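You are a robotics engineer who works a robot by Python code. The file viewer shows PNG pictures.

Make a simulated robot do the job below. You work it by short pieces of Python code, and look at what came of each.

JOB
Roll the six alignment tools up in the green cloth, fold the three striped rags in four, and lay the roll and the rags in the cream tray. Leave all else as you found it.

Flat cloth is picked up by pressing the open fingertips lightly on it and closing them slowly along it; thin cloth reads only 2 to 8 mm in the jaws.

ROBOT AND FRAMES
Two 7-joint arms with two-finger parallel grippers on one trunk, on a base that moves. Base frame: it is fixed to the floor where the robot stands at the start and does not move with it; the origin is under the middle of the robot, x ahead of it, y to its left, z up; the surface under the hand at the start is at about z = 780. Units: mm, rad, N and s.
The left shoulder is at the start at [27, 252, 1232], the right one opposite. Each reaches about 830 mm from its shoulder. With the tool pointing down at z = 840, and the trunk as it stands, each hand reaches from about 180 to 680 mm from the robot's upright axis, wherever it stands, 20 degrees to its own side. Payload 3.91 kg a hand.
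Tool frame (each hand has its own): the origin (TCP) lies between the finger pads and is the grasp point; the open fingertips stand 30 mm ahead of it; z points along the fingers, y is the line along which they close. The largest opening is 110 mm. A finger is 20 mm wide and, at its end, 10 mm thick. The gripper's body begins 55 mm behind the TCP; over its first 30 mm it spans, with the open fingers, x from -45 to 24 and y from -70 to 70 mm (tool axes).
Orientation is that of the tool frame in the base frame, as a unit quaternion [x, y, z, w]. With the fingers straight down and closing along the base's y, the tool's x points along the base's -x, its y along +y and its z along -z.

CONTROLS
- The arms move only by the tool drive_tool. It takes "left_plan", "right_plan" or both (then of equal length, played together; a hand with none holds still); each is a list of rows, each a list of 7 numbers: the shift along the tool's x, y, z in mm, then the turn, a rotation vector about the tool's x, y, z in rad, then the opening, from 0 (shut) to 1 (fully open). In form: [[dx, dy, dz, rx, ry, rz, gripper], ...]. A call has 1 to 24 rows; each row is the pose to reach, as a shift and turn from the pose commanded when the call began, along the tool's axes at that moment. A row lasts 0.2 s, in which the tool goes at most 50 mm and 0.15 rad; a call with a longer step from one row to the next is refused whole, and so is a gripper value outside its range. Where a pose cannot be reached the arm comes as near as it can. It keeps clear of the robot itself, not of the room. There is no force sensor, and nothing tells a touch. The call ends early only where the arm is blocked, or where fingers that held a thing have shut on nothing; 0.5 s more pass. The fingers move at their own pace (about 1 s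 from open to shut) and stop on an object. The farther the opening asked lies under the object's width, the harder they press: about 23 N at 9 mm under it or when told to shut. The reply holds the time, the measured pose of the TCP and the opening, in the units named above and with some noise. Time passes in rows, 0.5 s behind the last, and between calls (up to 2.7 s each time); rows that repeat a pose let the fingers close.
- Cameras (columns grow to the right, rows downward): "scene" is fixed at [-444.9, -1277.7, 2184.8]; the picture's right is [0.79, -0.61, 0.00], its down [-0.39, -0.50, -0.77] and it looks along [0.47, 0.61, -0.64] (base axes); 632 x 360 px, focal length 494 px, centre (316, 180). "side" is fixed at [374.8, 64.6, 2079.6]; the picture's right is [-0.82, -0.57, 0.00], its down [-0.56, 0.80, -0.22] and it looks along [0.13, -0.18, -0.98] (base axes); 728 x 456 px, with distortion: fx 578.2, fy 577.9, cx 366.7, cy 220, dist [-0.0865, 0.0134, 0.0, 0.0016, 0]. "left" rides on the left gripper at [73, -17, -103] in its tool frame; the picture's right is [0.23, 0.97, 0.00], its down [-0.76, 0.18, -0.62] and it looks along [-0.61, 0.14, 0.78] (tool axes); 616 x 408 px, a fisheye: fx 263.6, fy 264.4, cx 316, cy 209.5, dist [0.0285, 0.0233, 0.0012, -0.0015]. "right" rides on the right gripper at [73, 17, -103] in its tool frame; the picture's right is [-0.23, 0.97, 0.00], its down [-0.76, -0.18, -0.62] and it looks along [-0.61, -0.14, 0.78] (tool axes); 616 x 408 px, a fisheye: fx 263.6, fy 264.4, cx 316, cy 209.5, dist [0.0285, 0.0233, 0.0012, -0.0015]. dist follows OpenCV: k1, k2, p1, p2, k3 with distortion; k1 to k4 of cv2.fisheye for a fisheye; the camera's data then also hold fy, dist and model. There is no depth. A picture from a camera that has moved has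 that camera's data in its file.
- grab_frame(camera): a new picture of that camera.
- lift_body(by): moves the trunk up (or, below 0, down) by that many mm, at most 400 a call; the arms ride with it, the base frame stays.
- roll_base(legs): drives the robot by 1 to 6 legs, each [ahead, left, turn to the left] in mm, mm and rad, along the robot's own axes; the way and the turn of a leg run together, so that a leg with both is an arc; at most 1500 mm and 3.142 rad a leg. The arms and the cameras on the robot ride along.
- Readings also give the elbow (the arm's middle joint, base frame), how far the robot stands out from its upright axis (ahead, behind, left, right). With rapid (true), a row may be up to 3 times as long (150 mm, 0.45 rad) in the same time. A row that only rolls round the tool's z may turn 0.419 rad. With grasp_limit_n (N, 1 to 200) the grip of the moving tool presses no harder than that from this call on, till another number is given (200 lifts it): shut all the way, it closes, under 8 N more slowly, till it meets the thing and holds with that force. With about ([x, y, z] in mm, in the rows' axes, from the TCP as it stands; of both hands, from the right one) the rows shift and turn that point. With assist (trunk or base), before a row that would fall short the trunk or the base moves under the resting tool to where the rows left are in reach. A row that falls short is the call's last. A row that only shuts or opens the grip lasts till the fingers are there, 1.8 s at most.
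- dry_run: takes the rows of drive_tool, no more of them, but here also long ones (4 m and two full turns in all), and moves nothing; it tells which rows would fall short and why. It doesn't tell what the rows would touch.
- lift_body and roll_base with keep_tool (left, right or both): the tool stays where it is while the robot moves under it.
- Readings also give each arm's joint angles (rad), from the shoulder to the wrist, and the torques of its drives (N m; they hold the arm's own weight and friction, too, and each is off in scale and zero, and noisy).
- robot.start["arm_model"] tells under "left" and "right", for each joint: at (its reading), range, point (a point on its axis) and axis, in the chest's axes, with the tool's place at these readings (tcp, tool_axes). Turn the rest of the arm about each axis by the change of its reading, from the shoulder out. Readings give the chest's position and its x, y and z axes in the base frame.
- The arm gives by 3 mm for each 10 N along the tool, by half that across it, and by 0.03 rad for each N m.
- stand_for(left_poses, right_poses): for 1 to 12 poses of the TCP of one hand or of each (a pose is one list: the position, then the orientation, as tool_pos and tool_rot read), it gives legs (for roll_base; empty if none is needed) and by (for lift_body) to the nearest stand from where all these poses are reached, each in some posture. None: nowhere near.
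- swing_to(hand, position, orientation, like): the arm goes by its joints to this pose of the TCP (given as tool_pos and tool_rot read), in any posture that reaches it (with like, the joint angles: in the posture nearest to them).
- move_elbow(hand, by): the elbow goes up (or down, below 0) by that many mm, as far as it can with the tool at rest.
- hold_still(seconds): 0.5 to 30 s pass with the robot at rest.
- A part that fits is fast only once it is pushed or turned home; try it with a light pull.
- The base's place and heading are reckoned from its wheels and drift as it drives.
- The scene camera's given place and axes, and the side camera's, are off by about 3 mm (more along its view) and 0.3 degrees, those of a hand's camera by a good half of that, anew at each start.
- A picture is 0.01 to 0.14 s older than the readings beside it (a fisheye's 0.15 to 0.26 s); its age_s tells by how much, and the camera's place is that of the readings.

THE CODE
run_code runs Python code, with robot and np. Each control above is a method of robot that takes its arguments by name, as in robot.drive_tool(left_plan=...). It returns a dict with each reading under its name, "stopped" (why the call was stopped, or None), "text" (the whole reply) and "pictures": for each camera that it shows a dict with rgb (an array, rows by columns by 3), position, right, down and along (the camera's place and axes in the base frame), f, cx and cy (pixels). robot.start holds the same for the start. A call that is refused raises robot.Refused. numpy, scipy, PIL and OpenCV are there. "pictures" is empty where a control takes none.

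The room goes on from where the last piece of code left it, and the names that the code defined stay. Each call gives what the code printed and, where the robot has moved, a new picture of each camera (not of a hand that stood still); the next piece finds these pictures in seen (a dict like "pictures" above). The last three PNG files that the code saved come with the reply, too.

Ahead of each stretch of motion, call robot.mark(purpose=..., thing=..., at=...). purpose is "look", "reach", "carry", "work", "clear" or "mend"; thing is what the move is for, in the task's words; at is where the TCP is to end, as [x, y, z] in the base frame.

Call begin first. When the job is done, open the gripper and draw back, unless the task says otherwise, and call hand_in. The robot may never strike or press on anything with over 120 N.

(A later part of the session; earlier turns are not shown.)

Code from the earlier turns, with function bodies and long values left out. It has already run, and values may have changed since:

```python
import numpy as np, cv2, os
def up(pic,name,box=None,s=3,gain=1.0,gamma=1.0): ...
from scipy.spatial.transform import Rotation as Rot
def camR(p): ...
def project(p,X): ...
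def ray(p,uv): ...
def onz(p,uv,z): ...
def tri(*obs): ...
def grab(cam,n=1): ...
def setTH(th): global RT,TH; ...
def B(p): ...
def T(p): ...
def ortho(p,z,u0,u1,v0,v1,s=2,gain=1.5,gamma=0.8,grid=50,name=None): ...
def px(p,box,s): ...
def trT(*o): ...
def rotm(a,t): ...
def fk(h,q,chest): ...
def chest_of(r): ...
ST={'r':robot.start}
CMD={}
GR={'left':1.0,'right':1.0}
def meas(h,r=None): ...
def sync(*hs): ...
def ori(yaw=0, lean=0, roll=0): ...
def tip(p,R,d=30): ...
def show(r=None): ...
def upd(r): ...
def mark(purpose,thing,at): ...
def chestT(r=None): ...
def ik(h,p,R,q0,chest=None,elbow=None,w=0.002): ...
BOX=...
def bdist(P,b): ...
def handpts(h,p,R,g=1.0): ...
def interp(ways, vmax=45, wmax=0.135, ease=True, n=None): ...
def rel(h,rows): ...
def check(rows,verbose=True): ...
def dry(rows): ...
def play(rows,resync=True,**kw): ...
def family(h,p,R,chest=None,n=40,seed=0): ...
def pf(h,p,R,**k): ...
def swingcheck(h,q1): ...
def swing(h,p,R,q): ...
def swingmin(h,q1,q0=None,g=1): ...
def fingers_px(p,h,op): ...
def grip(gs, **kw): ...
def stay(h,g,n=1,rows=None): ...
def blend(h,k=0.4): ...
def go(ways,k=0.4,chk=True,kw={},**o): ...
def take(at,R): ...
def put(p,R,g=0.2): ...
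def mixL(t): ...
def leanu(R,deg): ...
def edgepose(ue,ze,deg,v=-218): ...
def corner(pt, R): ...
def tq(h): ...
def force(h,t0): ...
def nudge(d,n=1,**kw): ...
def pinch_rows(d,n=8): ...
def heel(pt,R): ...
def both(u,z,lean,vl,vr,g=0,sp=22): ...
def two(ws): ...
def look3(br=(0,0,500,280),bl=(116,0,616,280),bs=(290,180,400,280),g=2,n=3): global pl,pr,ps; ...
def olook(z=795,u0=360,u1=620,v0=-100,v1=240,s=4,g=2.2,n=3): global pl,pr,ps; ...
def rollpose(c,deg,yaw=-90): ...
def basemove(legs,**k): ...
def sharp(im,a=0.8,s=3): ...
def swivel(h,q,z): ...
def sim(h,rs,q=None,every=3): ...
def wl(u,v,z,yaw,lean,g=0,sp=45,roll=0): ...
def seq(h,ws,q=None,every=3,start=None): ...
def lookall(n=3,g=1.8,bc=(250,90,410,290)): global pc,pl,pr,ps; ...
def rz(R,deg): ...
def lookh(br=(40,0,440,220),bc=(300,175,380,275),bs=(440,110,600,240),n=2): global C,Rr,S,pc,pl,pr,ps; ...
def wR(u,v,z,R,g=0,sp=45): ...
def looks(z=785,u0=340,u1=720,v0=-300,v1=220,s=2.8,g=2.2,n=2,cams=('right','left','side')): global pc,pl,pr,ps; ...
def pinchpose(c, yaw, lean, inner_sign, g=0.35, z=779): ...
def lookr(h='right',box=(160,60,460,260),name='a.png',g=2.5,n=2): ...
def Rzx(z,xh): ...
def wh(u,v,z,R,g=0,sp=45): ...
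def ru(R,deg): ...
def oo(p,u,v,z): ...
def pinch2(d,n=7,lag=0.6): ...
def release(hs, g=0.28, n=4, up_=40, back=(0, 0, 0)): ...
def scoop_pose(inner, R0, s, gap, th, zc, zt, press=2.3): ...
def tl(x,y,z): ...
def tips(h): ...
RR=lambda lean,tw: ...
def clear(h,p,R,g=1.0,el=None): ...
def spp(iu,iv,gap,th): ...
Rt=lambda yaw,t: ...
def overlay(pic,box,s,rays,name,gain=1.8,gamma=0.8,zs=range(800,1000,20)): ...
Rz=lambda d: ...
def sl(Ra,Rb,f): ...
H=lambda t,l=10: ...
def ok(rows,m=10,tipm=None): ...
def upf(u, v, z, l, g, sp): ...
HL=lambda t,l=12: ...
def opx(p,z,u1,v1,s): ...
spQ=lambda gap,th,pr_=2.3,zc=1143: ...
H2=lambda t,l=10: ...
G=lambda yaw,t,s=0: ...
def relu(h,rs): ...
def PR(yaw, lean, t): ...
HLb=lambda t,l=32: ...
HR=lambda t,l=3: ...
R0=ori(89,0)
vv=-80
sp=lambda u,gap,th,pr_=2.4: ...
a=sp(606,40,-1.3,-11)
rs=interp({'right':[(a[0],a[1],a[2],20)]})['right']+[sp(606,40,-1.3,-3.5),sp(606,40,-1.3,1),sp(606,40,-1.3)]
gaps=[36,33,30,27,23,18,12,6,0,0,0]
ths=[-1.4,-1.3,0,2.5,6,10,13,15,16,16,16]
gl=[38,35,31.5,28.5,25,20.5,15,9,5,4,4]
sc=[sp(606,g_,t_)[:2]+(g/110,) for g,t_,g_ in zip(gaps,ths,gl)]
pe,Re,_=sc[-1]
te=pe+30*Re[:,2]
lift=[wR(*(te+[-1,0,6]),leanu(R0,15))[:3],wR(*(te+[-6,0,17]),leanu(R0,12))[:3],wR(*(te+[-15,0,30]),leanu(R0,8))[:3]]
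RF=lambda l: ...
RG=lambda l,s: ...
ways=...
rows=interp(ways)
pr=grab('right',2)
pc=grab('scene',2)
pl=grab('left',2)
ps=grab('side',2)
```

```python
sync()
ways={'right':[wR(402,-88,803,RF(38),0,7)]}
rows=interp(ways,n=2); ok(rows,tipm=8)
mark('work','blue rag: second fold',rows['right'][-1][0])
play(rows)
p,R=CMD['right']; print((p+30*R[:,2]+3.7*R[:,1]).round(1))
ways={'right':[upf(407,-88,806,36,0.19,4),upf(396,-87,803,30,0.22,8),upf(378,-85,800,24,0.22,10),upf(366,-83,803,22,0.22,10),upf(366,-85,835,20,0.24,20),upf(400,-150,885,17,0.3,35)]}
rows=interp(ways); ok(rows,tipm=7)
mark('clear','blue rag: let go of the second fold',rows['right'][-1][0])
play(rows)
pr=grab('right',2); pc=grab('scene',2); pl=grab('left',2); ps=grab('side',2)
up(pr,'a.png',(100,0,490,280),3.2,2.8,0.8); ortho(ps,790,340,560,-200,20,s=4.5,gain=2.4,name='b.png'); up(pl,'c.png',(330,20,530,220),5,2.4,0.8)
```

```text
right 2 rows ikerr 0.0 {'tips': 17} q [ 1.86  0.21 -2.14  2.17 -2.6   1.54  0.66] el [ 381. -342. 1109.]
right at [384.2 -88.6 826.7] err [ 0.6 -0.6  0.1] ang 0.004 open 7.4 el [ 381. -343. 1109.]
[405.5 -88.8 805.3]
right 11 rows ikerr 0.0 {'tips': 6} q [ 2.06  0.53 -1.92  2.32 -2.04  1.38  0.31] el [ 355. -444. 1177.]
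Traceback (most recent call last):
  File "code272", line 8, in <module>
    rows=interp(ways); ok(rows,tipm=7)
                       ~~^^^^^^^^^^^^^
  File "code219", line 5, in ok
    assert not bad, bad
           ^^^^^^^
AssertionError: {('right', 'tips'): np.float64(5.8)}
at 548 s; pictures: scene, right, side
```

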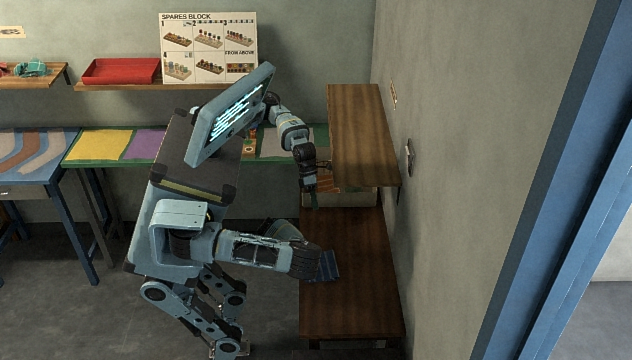

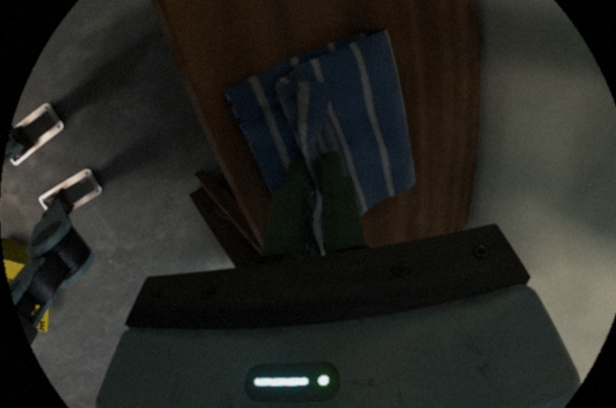

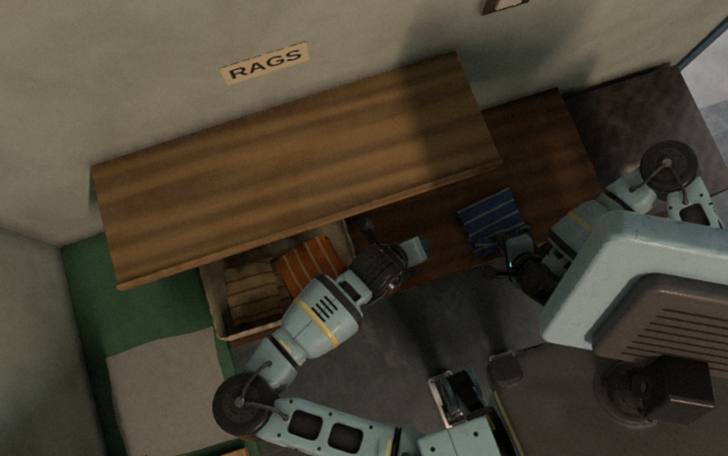

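```python
ways={'right':[upf(408,-88,808,33,0.17,4),upf(396,-87,805,25,0.19,8),upf(379,-85,802,20,0.19,10),upf(366,-83,804,20,0.19,10),upf(366,-85,835,19,0.22,20),upf(400,-150,885,17,0.3,35)]}
rows=interp(ways); ok(rows,tipm=10)
mark('clear','blue rag: let go of the second fold',rows['right'][-1][0])
play(rows)
pr=grab('right',2); pc=grab('scene',2); pl=grab('left',2); ps=grab('side',2)
up(pr,'a.png',(100,0,490,280),3.2,2.8,0.8); ortho(ps,790,340,560,-200,20,s=4.5,gain=2.4,name='b.png'); up(pl,'c.png',(330,20,530,220),5,2.4,0.8)
```

```text
right 10 rows ikerr 0.0 {'tips': 12} q [ 2.06  0.53 -1.92  2.32 -2.04  1.37  0.31] el [ 356. -444. 1178.]
right at [ 375.3 -149.4  908.8] err [-0.1  0.3 -0.1] ang 0.001 open 34.2 el [ 355. -442. 1181.]
at 551 s; pictures: scene, right, side, a.png, b.png, c.png
```

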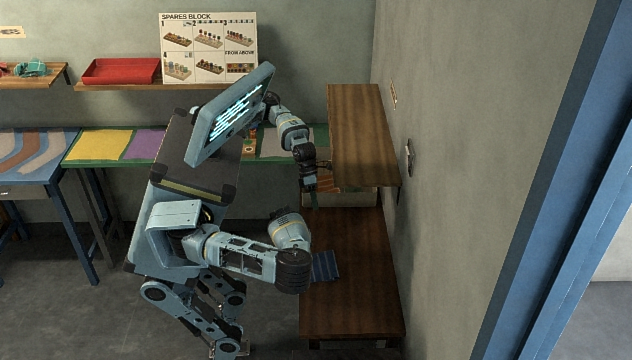

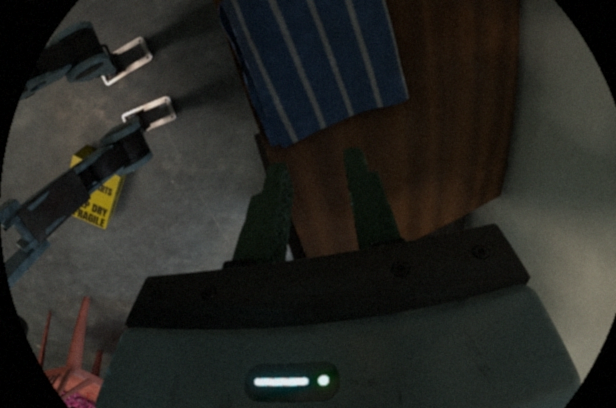

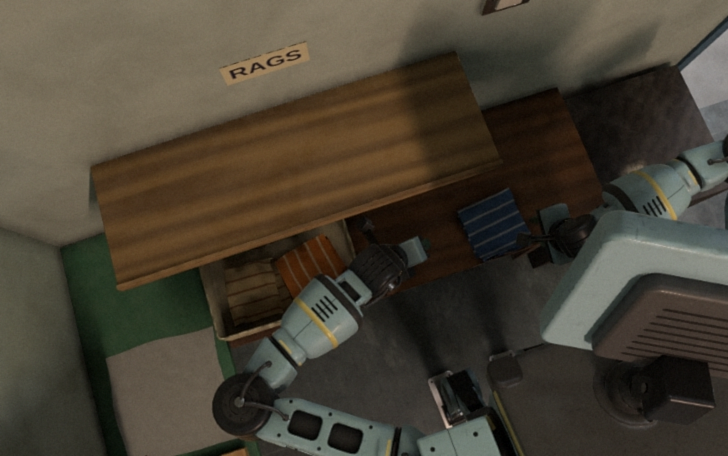

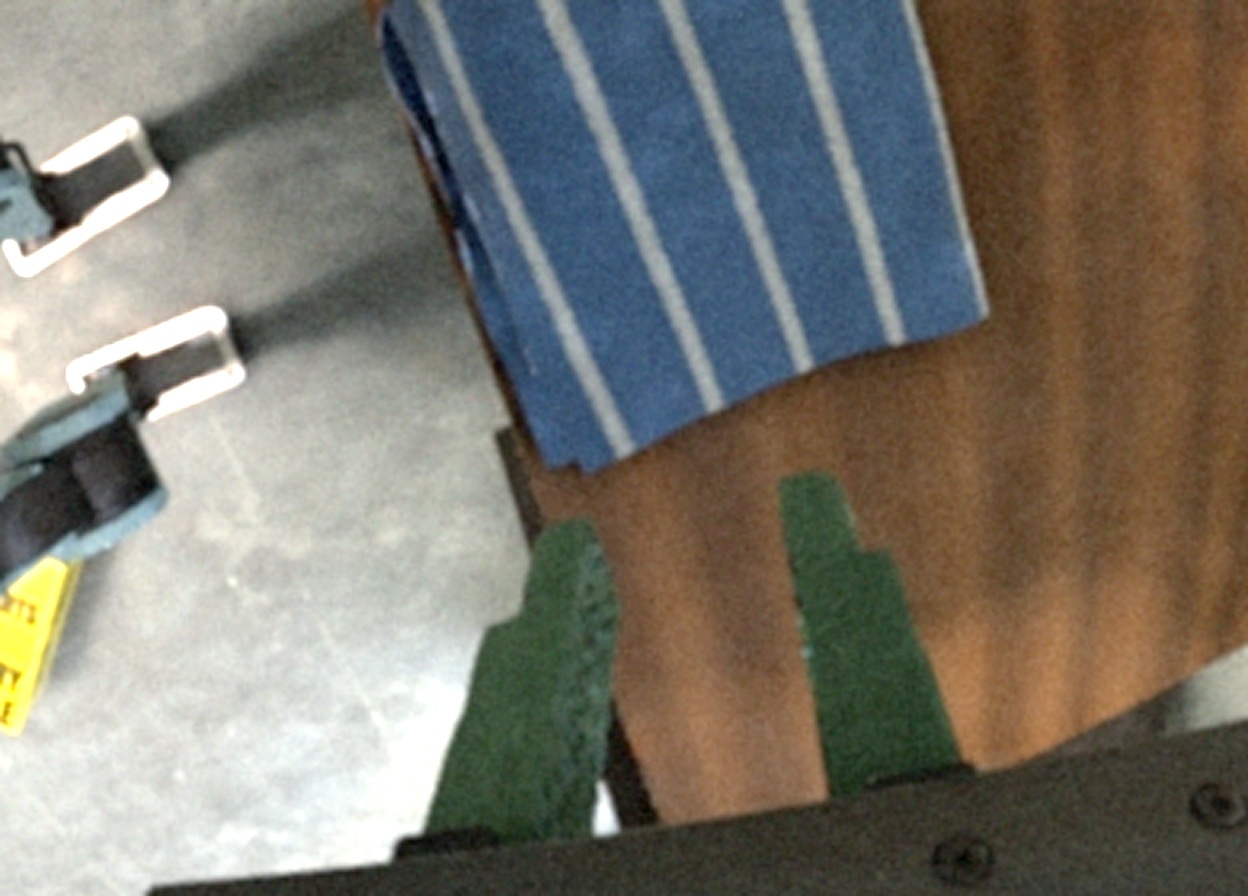

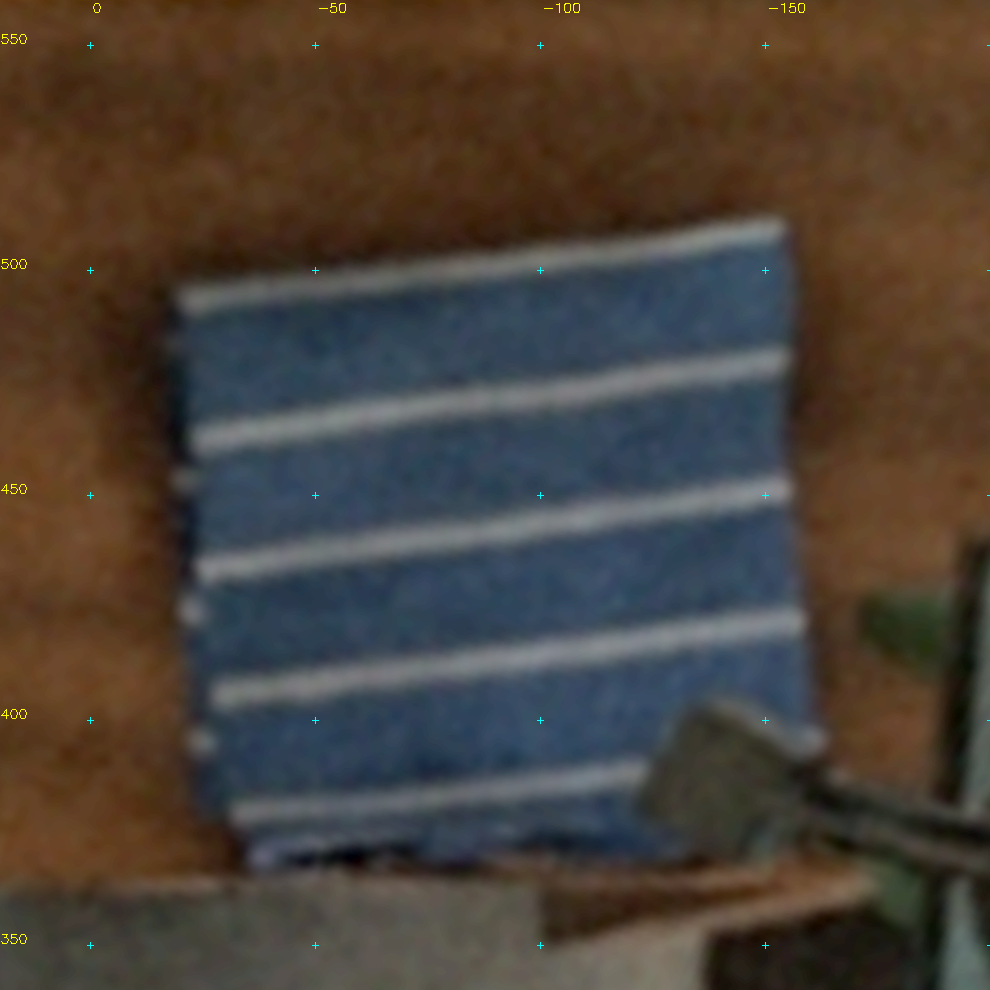

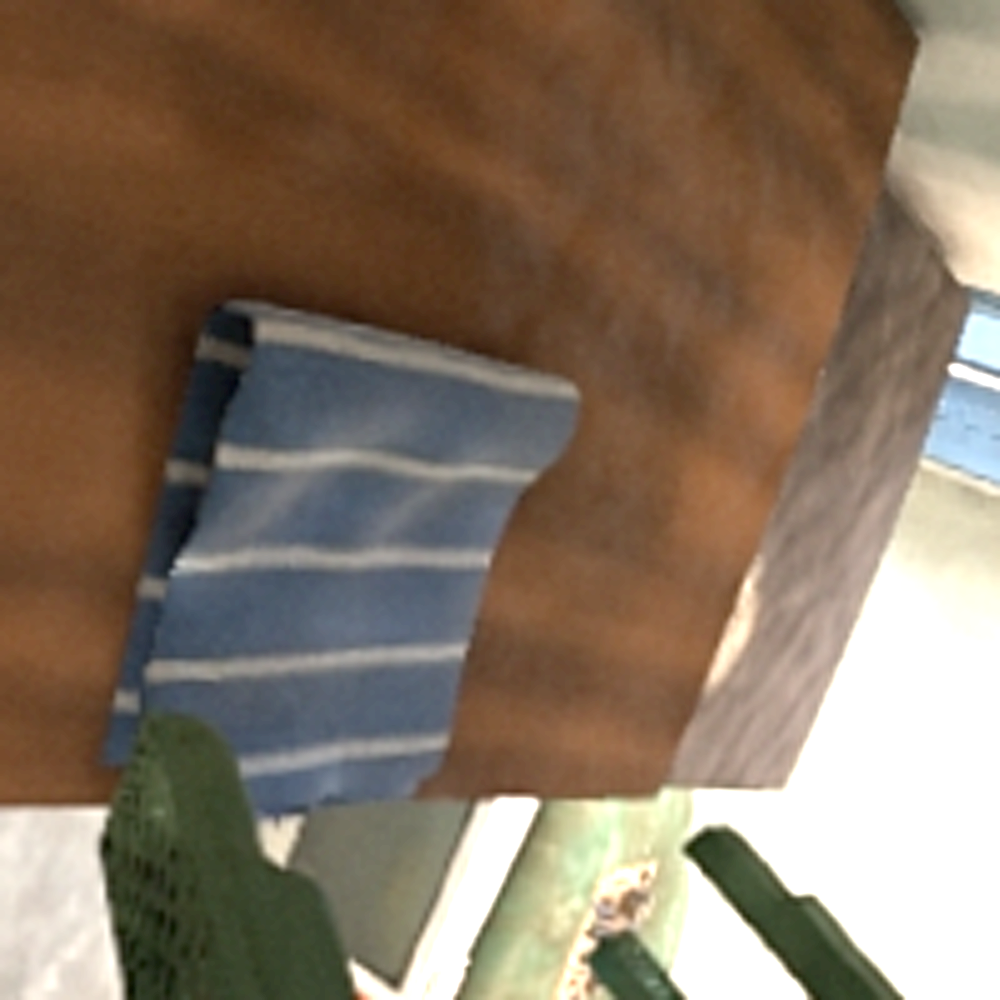

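```python
sync()
RP=ori(3,0)
a=scoop_pose((437,-62),RP,1,52,-1.5,782,779.3,-40)
RPK=leanu(ori(80,0),15)
ways={'left':[wR(428,70,880,H(-22,8),0.45,35),wR(435,2,850,H(-8,3),0.47,35),(a[0],a[1],a[2],25)],
      'right':[wR(405,-215,900,RF(16),0.33,45),wR(432,-285,925,sl(RF(16),RPK,0.6),0.37,45),wR(445,-325,940,RPK,0.4,35)]}
rows=interp(ways); ok(rows,tipm=20)
mark('reach','blue rag: folded packet',rows['left'][-1][0])
play(rows)
looks(788,340,540,-190,20,s=4.5,g=2.4,cams=('left','side'))
```

```text
left 7 rows ikerr 0.0 {'shelf': 11, 'lip': 11, 'tips': 40} q [ 1.81  0.27 -1.74  1.72 -1.77  1.36  1.53] el [ 380.  267. 1105.]
right 7 rows ikerr 0.0 {} q [ 2.26  1.1  -1.93  2.24 -1.79  1.29 -0.24] el [ 226. -583. 1203.]
left at [434.7 -35.8 851.5] err [-0.9 -0.5  0.2] ang 0.004 open 51.9 el [ 380.  265. 1107.]
right at [ 436.5 -325.3  969. ] err [-0.8 -0.3  0. ] ang 0.005 open 44.2 el [ 225. -583. 1206.]
at 552 s; pictures: scene, right, left, side, a.png, b.png
```

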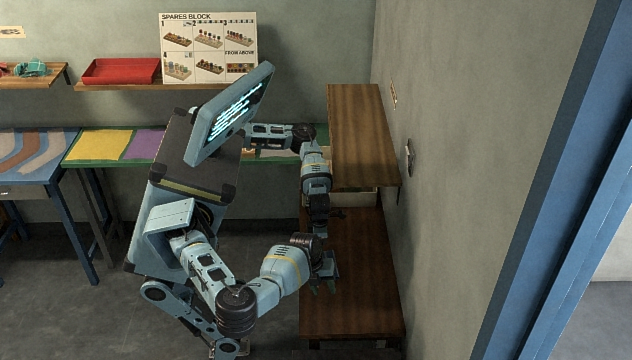

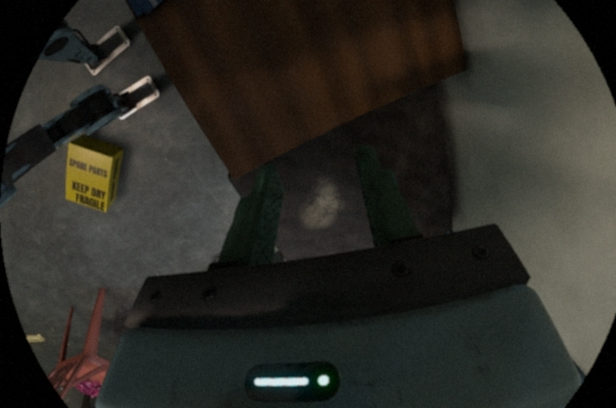

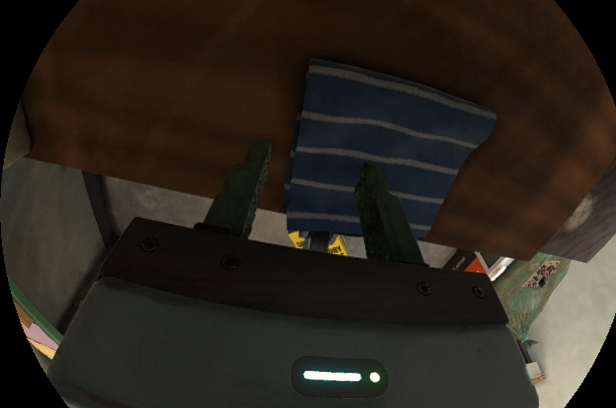

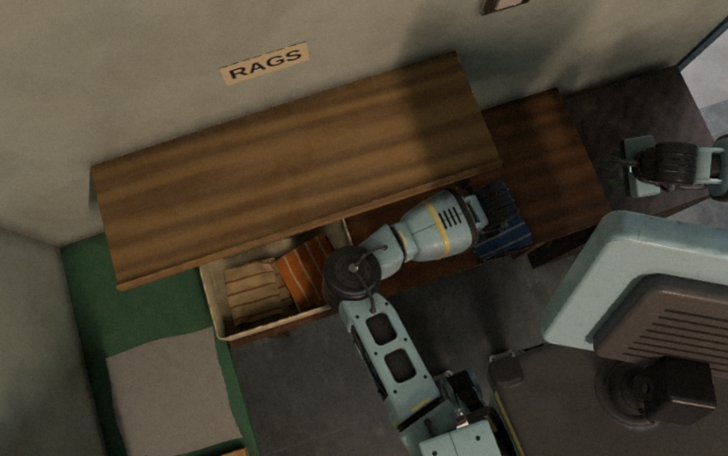

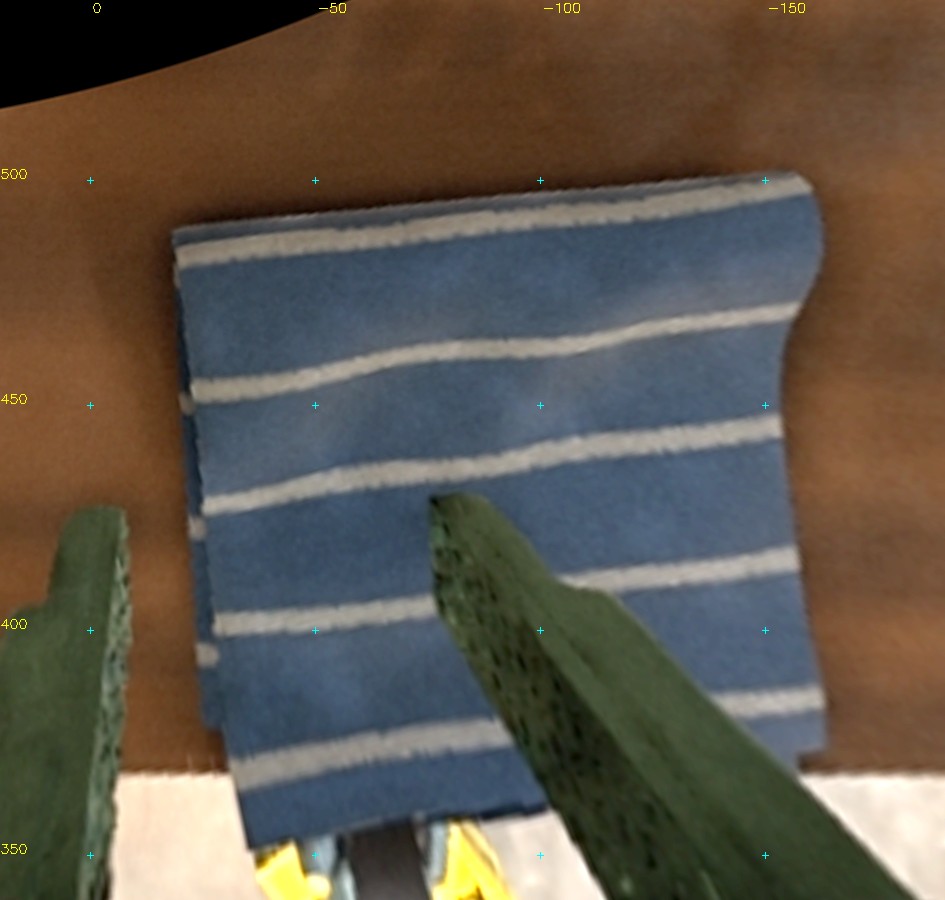

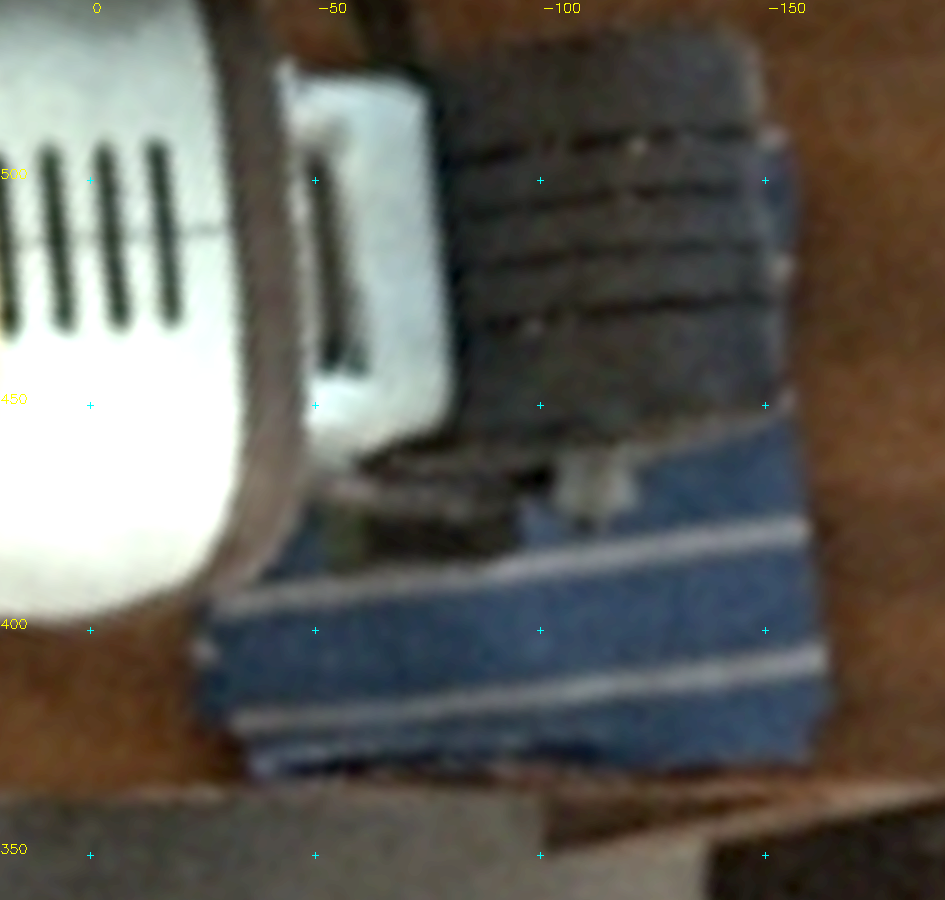

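```python
looks(z=785,u0=340,u1=600,v0=-220,v1=80,s=3,g=2.0,n=3,cams=('left','side'))
ortho(ps,800,340,720,200,600,s=2.2,gain=1.8,name='c.png')
print(meas('left'), tips('left'), GR)
```

```text
(array([434.6973873 , -35.78213904, 851.5       ]), array([[ 9.98672001e-01,  5.14874247e-02,  1.81108490e-03],
       [ 5.15153176e-02, -9.98413522e-01, -2.27290850e-02],
       [ 6.37949602e-04,  2.27921994e-02, -9.99740021e-01]])) [434.75171985 -36.46401159 821.50779938] {'left': 0.47272727272727266, 'right': 0.4}
at 552 s; pictures: a.png, b.png, c.png
```

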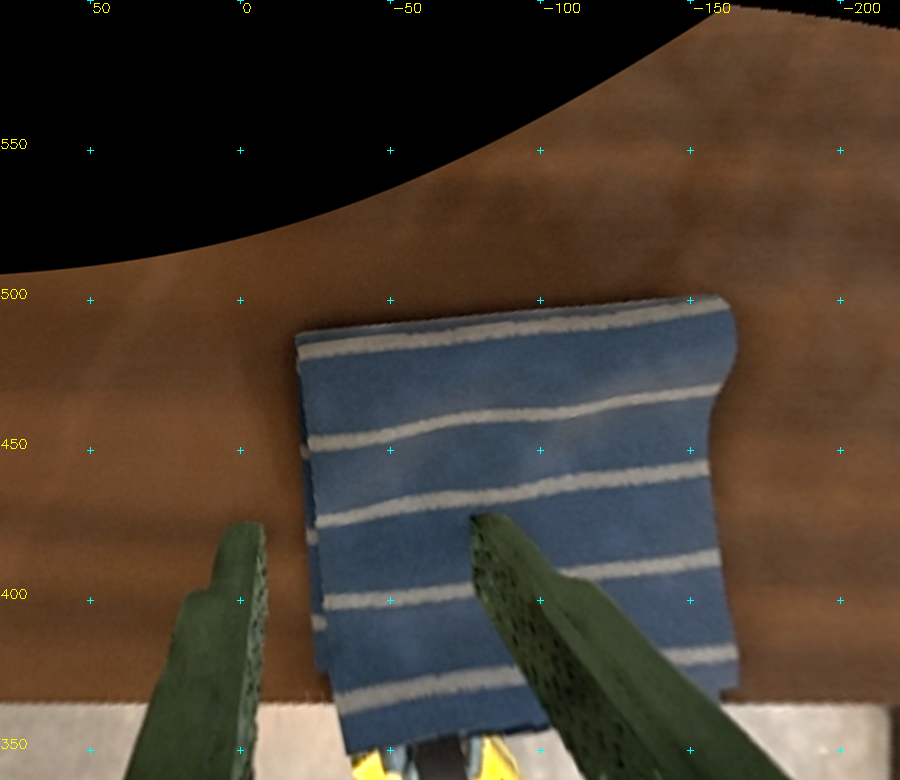

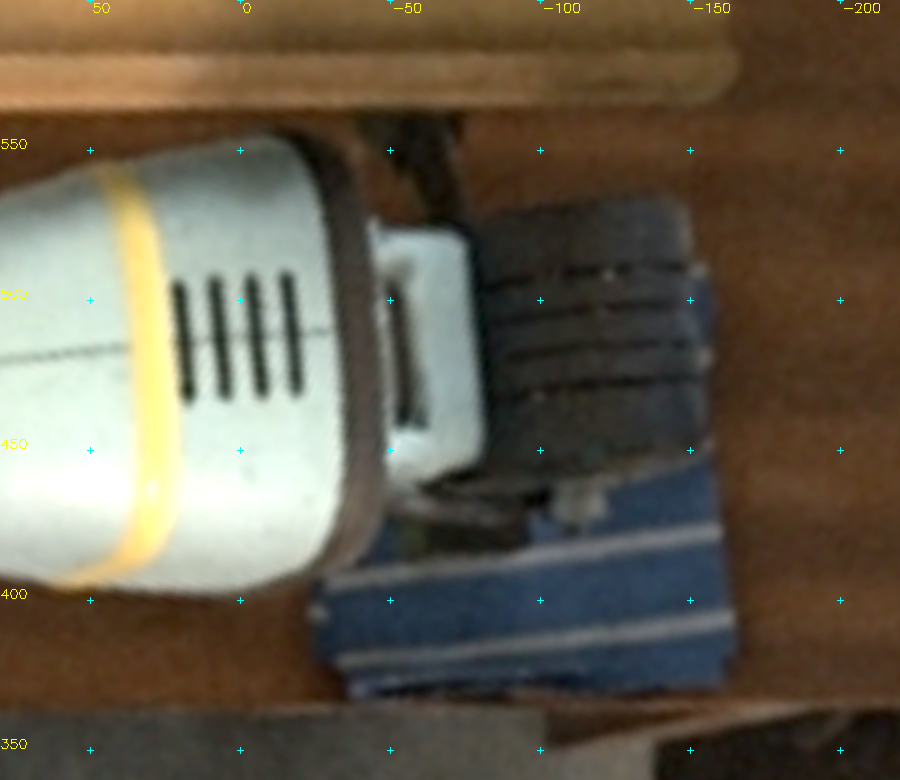

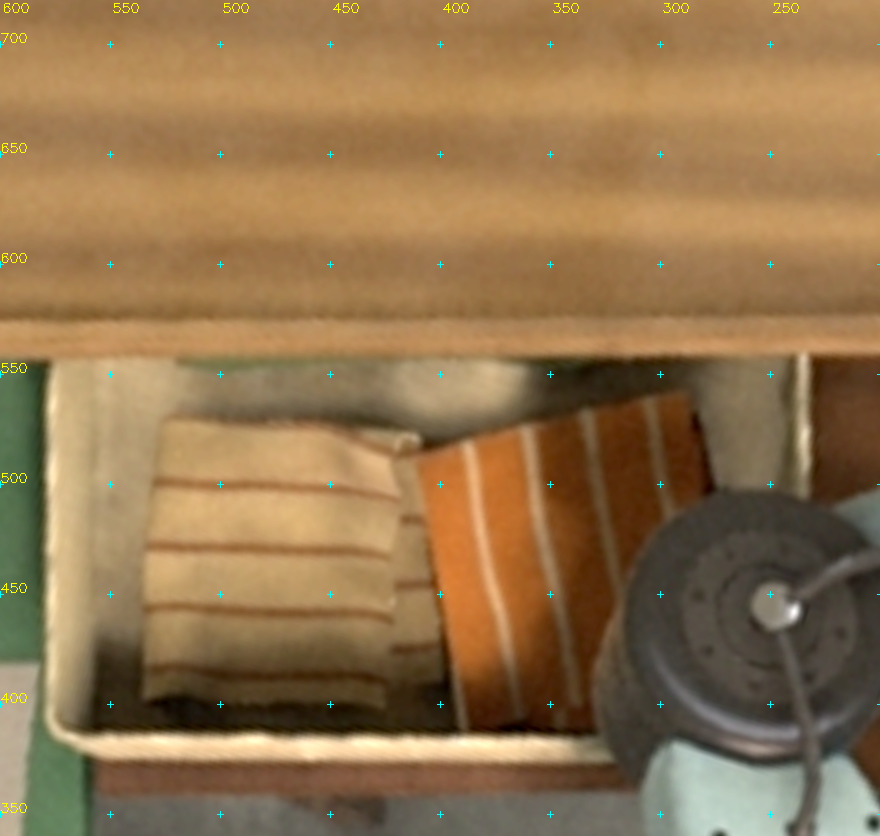

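```python
RP=ori(4,0); inn=(438,-62)
P0=scoop_pose(inn,RP,1,51,-2.0,782,779.3,2.8)
print(P0[0], P0[0]+30*P0[1][:,2])
mark('reach','blue striped rag, folded',P0[0])
rows=interp({'left':[(P0[0]+np.array([0,0,10.]),P0[1],P0[2],22),(P0[0],P0[1],P0[2],7)]})
print(len(rows['left']))
ok(rows,m=8)
r=play(rows,resync=False)
print(r['left_joint_torques'] if 'left_joint_torques' in r else [k for k in r])
pl=grab('left',2); up(pl,'a.png',(150,100,480,408),3,1.8,1.0)
```

```text
[436.14925954 -35.53317829 808.29178764] [436.22229351 -36.57761279 778.31006283]
4
left 4 rows ikerr 0.0 {'shelf': 21, 'lip': 21, 'tips': -3} q [ 1.74  0.26 -1.79  1.65 -1.83  1.28  1.53] el [ 374.  261. 1083.]
left at [436.4 -35.7 809.7] err [ 0.2 -0.1  1.4] ang 0.006 open 51.7 el [ 374.  263. 1083.]
['stopped', 'text', 'time_s', 'left_tool_pos', 'left_tool_rot', 'left_opening', 'left_joint angles', 'left_joint torques', 'left_elbow', 'right_tool_pos', 'right_tool_rot', 'right_opening', 'right_joint angles', 'right_joint torques', 'right_elbow', "left joints allow a turn about the tool's z of", 'trunk travel left (down, up)', 'robot x, y, heading', 'stands out', 'chest position', 'chest axes', 'pictures']
at 553 s; pictures: scene, left, side, a.png
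```

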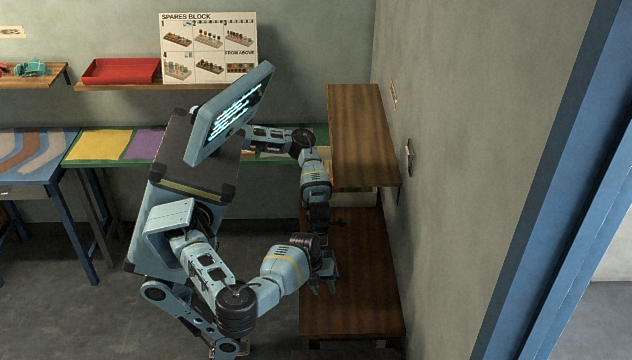

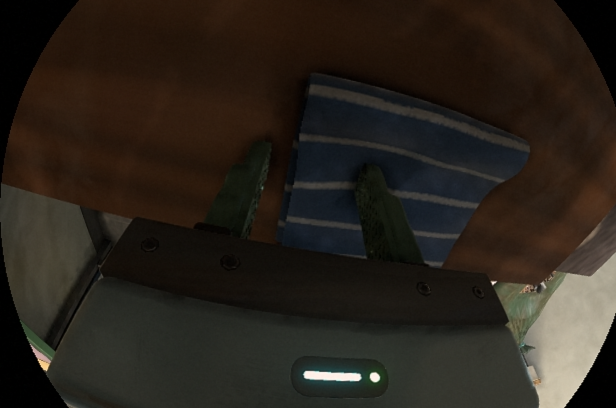

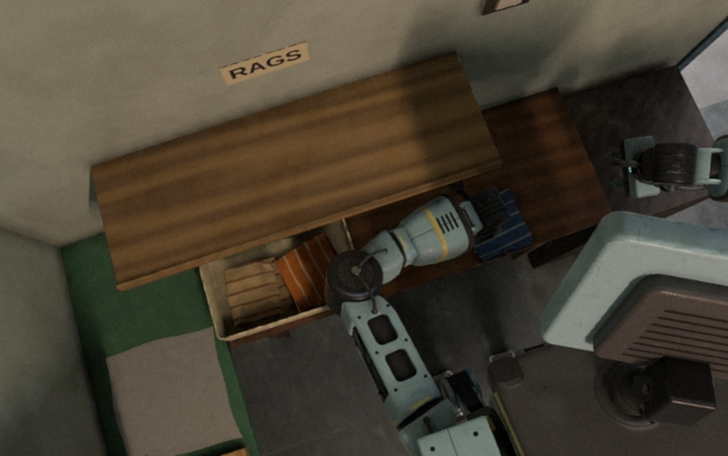

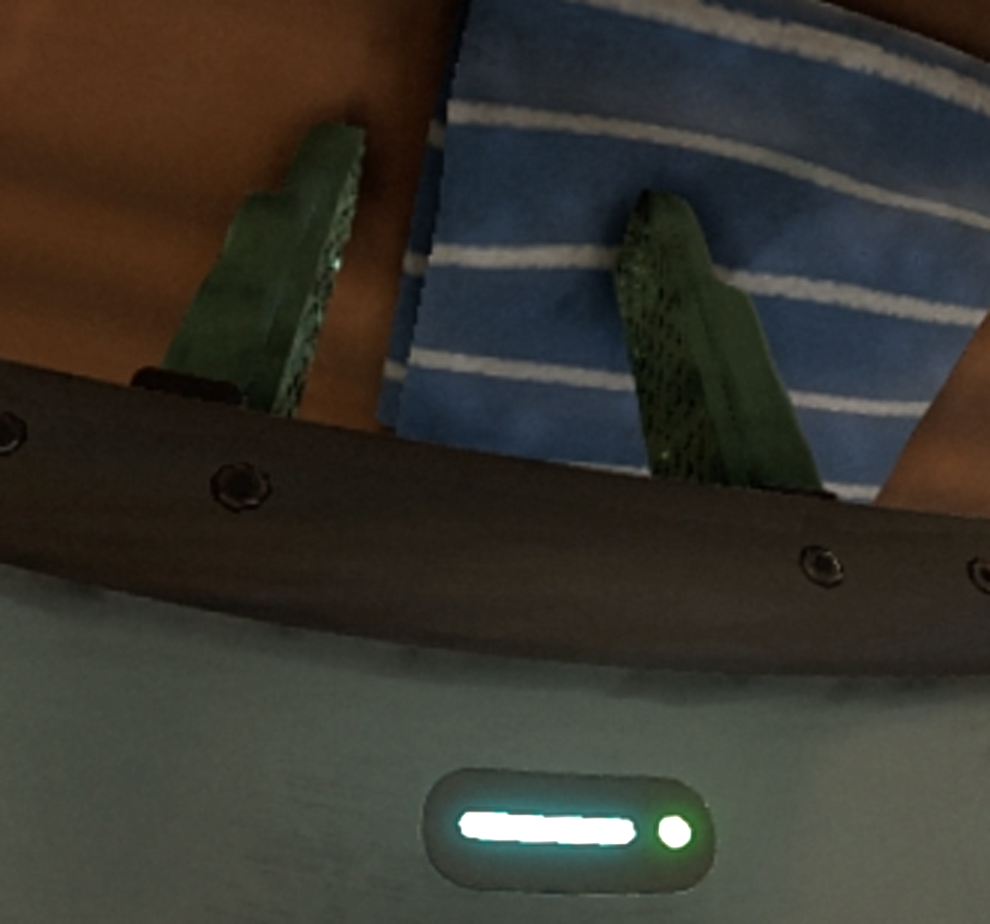

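```python
p,R=meas('left'); print(Rot.from_matrix(CMD['left'][1].T@R).as_rotvec())
t=p+30*R[:,2]; y=R[:,1]
print('inner pad',t+y*51.7/2,'outer pad',t-y*51.7/2,'outer back',t-y*(51.7/2+10))
```

```text
[-0.00437156  0.00102584  0.00373988]
inner pad [438.17573641 -62.61476098 780.73817924] outer pad [434.76512879 -11.06733942 778.70813353] outer back [434.1054368   -1.09685169 778.31547479]
at 553 s; pictures: none, as the robot has not moved
```

```python
gaps=[47,43,39,35,31,27,23,18,12,6,0,0,0]
gl=[49,45,41,37,33,29,25,20.5,15,11,9,8,8]
ths=[-2.0,-2.2,-2.4,-2.6,-2.8,-3,-2.8,-2,0,3,6,7,7]
rs=[]
for g,l,th in zip(gaps,gl,ths):
    p,R,_=scoop_pose(inn,RP,1,l,th,782,779.3,3.2)
    rs.append((p,R,g/110))
rows={'left':rs}
mark('reach','blue striped rag, folded',rs[-1][0])
ok(rows,m=8)
r=play(rows,resync=False)
pl=grab('left',2); up(pl,'a.png',(150,40,560,330),2.5,1.8,1.0)
pr=grab('right',2); up(pr,'b.png',(0,60,400,360),2.5,1.8,1.0)
```

```text
left 13 rows ikerr 0.0 {'shelf': 33, 'lip': 33, 'tips': -3} q [ 1.76  0.09 -1.81  1.49 -1.79  1.42  1.54] el [ 380.  205. 1087.]
left at [438.5 -61.2 812.5] err [0.6 0.5 2.2] ang 0.012 open 11.1 el [ 380.  208. 1087.]
at 556 s; pictures: scene, left, side, a.png, b.png
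```

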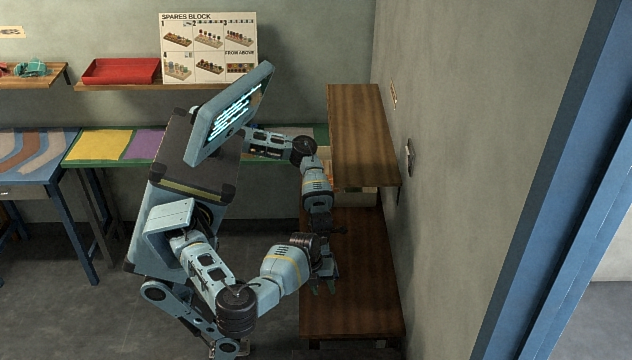

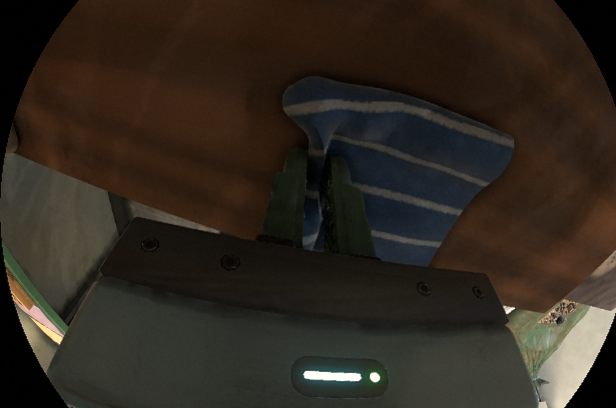

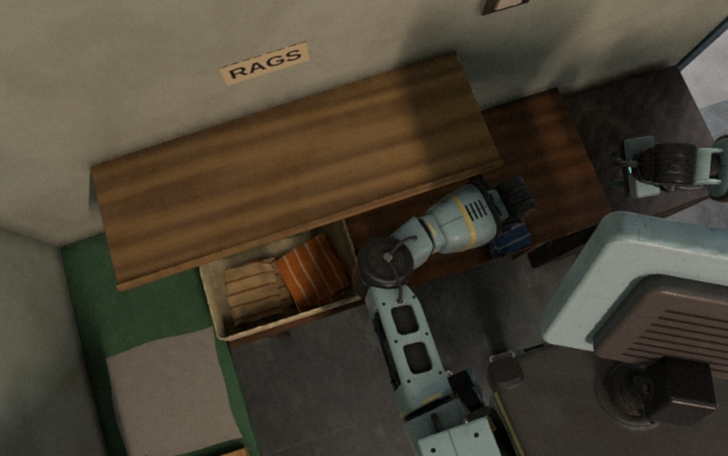

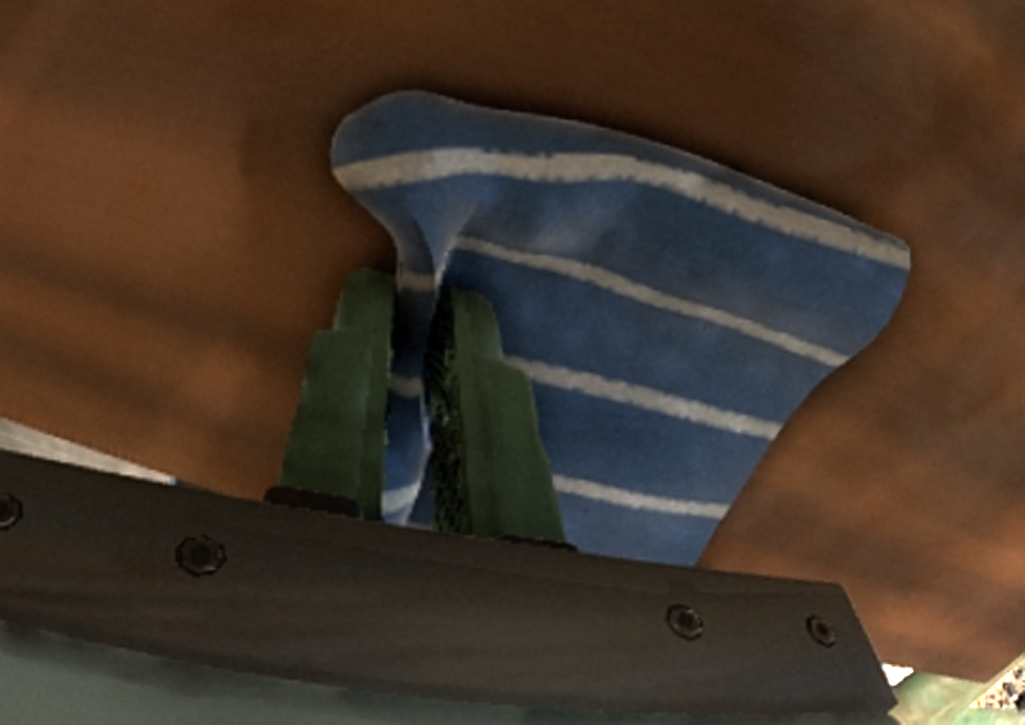

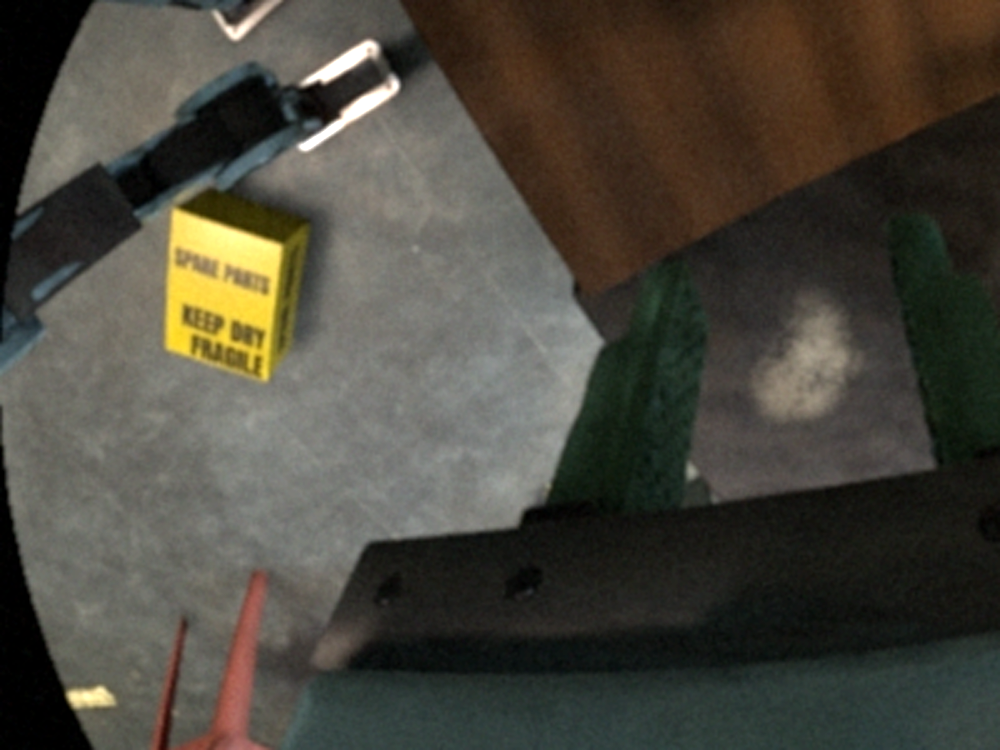

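```python
print(tips('left'))
for zt,uu in ((945,465),(955,462)):
    ws=[wR(440,-66,815,HL(-2,4),0,25),wR(445,-55,885,HL(-14,9),0,35),wR(452,-10,918,HL(-26),0,40),wR(460,80,932,HL(-34),0,45),wR(uu,170,zt,HL(-42),0,45),wR(uu,250,zt+3,HL(-45),0,40),wR(uu,330,zt-5,HL(-42),0,35),wR(uu,375,885,HL(-36),0,30),wR(uu,410,850,HL(-34),0,20),wR(uu,432,822,HL(-32),0,20)]
    o,rs=seq('left',ws,every=2)
    print(len(rs))
```

```text
[437.72305392 -58.03948656 780.50617081]
   0 [438. -64. 822.] [ 1.77  0.12 -1.79  1.56 -1.81  1.39  1.56] [ 381.  217. 1091.] 0.0
   2 [439. -59. 884.] [ 1.83  0.28 -1.7   1.81 -1.87  1.3   1.63] [ 379.  270. 1115.] 0.0
   4 [444. -18. 937.] [ 1.84  0.55 -1.59  2.04 -1.91  1.15  1.62] [ 352.  355. 1125.] 0.0
   6 [452.  66. 953.] [ 1.79  0.88 -1.53  2.13 -1.77  0.97  1.38] [ 287.  444. 1125.] 0.0
   8 [458. 157. 964.] [ 1.72  1.17 -1.45  2.09 -1.44  0.85  0.94] [ 210.  501. 1131.] 0.0
   10 [459. 241. 969.] [ 1.65  1.35 -1.4   1.97 -1.11  0.88  0.52] [ 155.  524. 1140.] 0.0
   12 [459. 317. 967.] [ 1.63  1.44 -1.38  1.83 -0.96  1.    0.27] [ 127.  532. 1148.] 0.0
   14 [459. 370. 944.] [ 1.61  1.46 -1.39  1.71 -0.97  1.05  0.14] [ 120.  534. 1149.] 0.0
   16 [459. 402. 898.] [ 1.55  1.44 -1.44  1.61 -1.    1.02  0.03] [ 125.  532. 1141.] 0.0
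   18 [459. 429. 871.] [ 1.51  1.42 -1.46  1.51 -0.98  1.01 -0.08] [ 130.  530. 1135.] 0.0
   20 [459. 447. 847.] [ 1.48  1.39 -1.47  1.43 -0.97  1.   -0.15] [ 136.  528. 1128.] 0.0
  min {'shelf': 13, 'trayL': 18, 'trayF': 19, 'lshelf': 24, 'green': 39, 'lip': 13, 'tips': 11}
21
   0 [438. -64. 821.] [ 1.77  0.12 -1.79  1.56 -1.81  1.39  1.56] [ 381.  216. 1091.] 0.0
   2 [439. -60. 880.] [ 1.83  0.28 -1.7   1.8  -1.87  1.3   1.63] [ 380.  268. 1114.] 0.0
   4 [443. -24. 934.] [ 1.84  0.52 -1.6   2.02 -1.91  1.17  1.63] [ 356.  346. 1125.] 0.0
   6 [451.  56. 952.] [ 1.8   0.85 -1.54  2.13 -1.8   0.98  1.41] [ 295.  436. 1125.] 0.0
   8 [455. 144. 968.] [ 1.74  1.14 -1.46  2.11 -1.5   0.87  1.02] [ 220.  495. 1132.] 0.0
   10 [456. 225. 978.] [ 1.68  1.33 -1.4   2.02 -1.16  0.88  0.61] [ 160.  523. 1142.] 0.0
   12 [456. 300. 978.] [ 1.65  1.44 -1.38  1.88 -0.97  0.98  0.33] [ 128.  532. 1150.] 0.0
   14 [456. 359. 967.] [ 1.64  1.48 -1.38  1.75 -0.95  1.07  0.19] [ 116.  535. 1153.] 0.0
   16 [456. 389. 913.] [ 1.58  1.46 -1.43  1.67 -1.    1.02  0.08] [ 121.  533. 1145.] 0.0
   18 [456. 417. 884.] [ 1.53  1.44 -1.46  1.57 -0.98  1.01 -0.03] [ 125.  532. 1139.] 0.0
   20 [456. 442. 855.] [ 1.49  1.41 -1.48  1.47 -0.97  1.   -0.13] [ 132.  530. 1132.] 0.0
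   21 [456. 447. 847.] [ 1.48  1.4  -1.48  1.45 -0.97  0.99 -0.15] [ 134.  529. 1129.] 0.0
  min {'shelf': 14, 'trayL': 18, 'trayF': 16, 'lshelf': 23, 'green': 39, 'lip': 14, 'tips': 10}
22
at 556 s; pictures: none, as the robot has not moved
```

```python
def prof(h,rs,keys=('shelf','trayR','trayL','trayF','lshelf')):
    q=np.array(ST['r'][h+'_joint angles']); ch=chestT()
    for i,(p,R,g) in enumerate(rs):
        q,e=ik(h,p,R,q); el=fk(h,q,ch)[2][3]; c=clear(h,p,R,g,el)
        print(i,(p+30*R[:,2]).round(),el.round(),{k:round(c[k]) for k in keys if k in c and c[k]<70})
print(list(BOX))
ws=[wR(440,-64,815,HL(-2,6),0,25),wR(442,-52,880,HL(-15,11),0,35),wR(446,-5,918,HL(-27,13),0,40),wR(455,80,938,HL(-36),0,45),wR(460,160,952,HL(-42),0,45),wR(460,250,955,HL(-45),0,40),wR(460,340,950,HL(-42),0,35)]
rows=interp({'left':ws}); prof('left',rows['left'])
```

```text
['shelf', 'wall', 'table', 'trayR', 'trayL', 'trayF', 'trayB', 'brk', 'lshelf', 'green', 'lip']
0 [439. -61. 791.] [ 381.  217. 1092.] {'shelf': 31}
1 [440. -64. 817.] [ 381.  243. 1102.] {'shelf': 26}
2 [441. -61. 851.] [ 378.  274. 1114.] {'shelf': 22}
3 [442. -51. 883.] [ 370.  312. 1122.] {'shelf': 24}
4 [444. -24. 908.] [ 347.  364. 1124.] {'shelf': 32}
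5 [448.  12. 924.] [ 316.  412. 1125.] {'shelf': 34}
6 [452.  54. 933.] [ 279.  452. 1127.] {'shelf': 26}
7 [456.  96. 941.] [ 241.  482. 1131.] {'shelf': 21}
8 [459. 138. 950.] [ 205.  503. 1134.] {'shelf': 18, 'lshelf': 55}
9 [460. 179. 953.] [ 175.  517. 1139.] {'shelf': 18, 'lshelf': 41}
10 [460. 217. 954.] [ 152.  525. 1143.] {'shelf': 18, 'lshelf': 33}
11 [460. 254. 955.] [ 135.  530. 1148.] {'shelf': 18, 'lshelf': 28}
12 [460. 290. 954.] [ 123.  533. 1151.] {'shelf': 18, 'lshelf': 25}
13 [460. 324. 952.] [ 116.  535. 1154.] {'shelf': 18, 'lshelf': 23}
14 [460. 340. 950.] [ 113.  535. 1155.] {'shelf': 18, 'lshelf': 23}
at 556 s; pictures: none, as the robot has not moved
```

```python
ws=[wR(440,-64,815,HL(-2,6),0,22),wR(442,-52,880,HL(-15,11),0,30),wR(446,-5,918,HL(-27,13),0,35),wR(455,80,938,HL(-37),0,40),wR(460,180,953,HL(-44),0,40)]
rows=interp({'left':ws}); 
mark('carry','blue striped rag, folded, to the cream tray',rows['left'][-1][0])
ok(rows,m=12)
r=play(rows,resync=False)
pl=grab('left',2); up(pl,'a.png',(150,20,616,380),2,1.8,1.0)
ps=grab('side',2); up(ps,'b.png',(200,170,540,380),3,1.8,1.0)
pc=grab('scene',3); up(pc,'c.png',(240,110,420,290),5,1.6,1.0)
```

```text
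left 12 rows ikerr 0.0 {'shelf': 18, 'lshelf': 40, 'lip': 18, 'tips': 9} q [ 1.69  1.29 -1.42  2.05 -1.23  0.84  0.7 ] el [ 173.  518. 1138.]
left at [453.9 201.5 973.6] err [ 0.1  1.4 -0.7] ang 0.006 open 10.4 el [ 172.  519. 1139.]
at 560 s; pictures: scene, left, side, a.png, b.png, c.png
```

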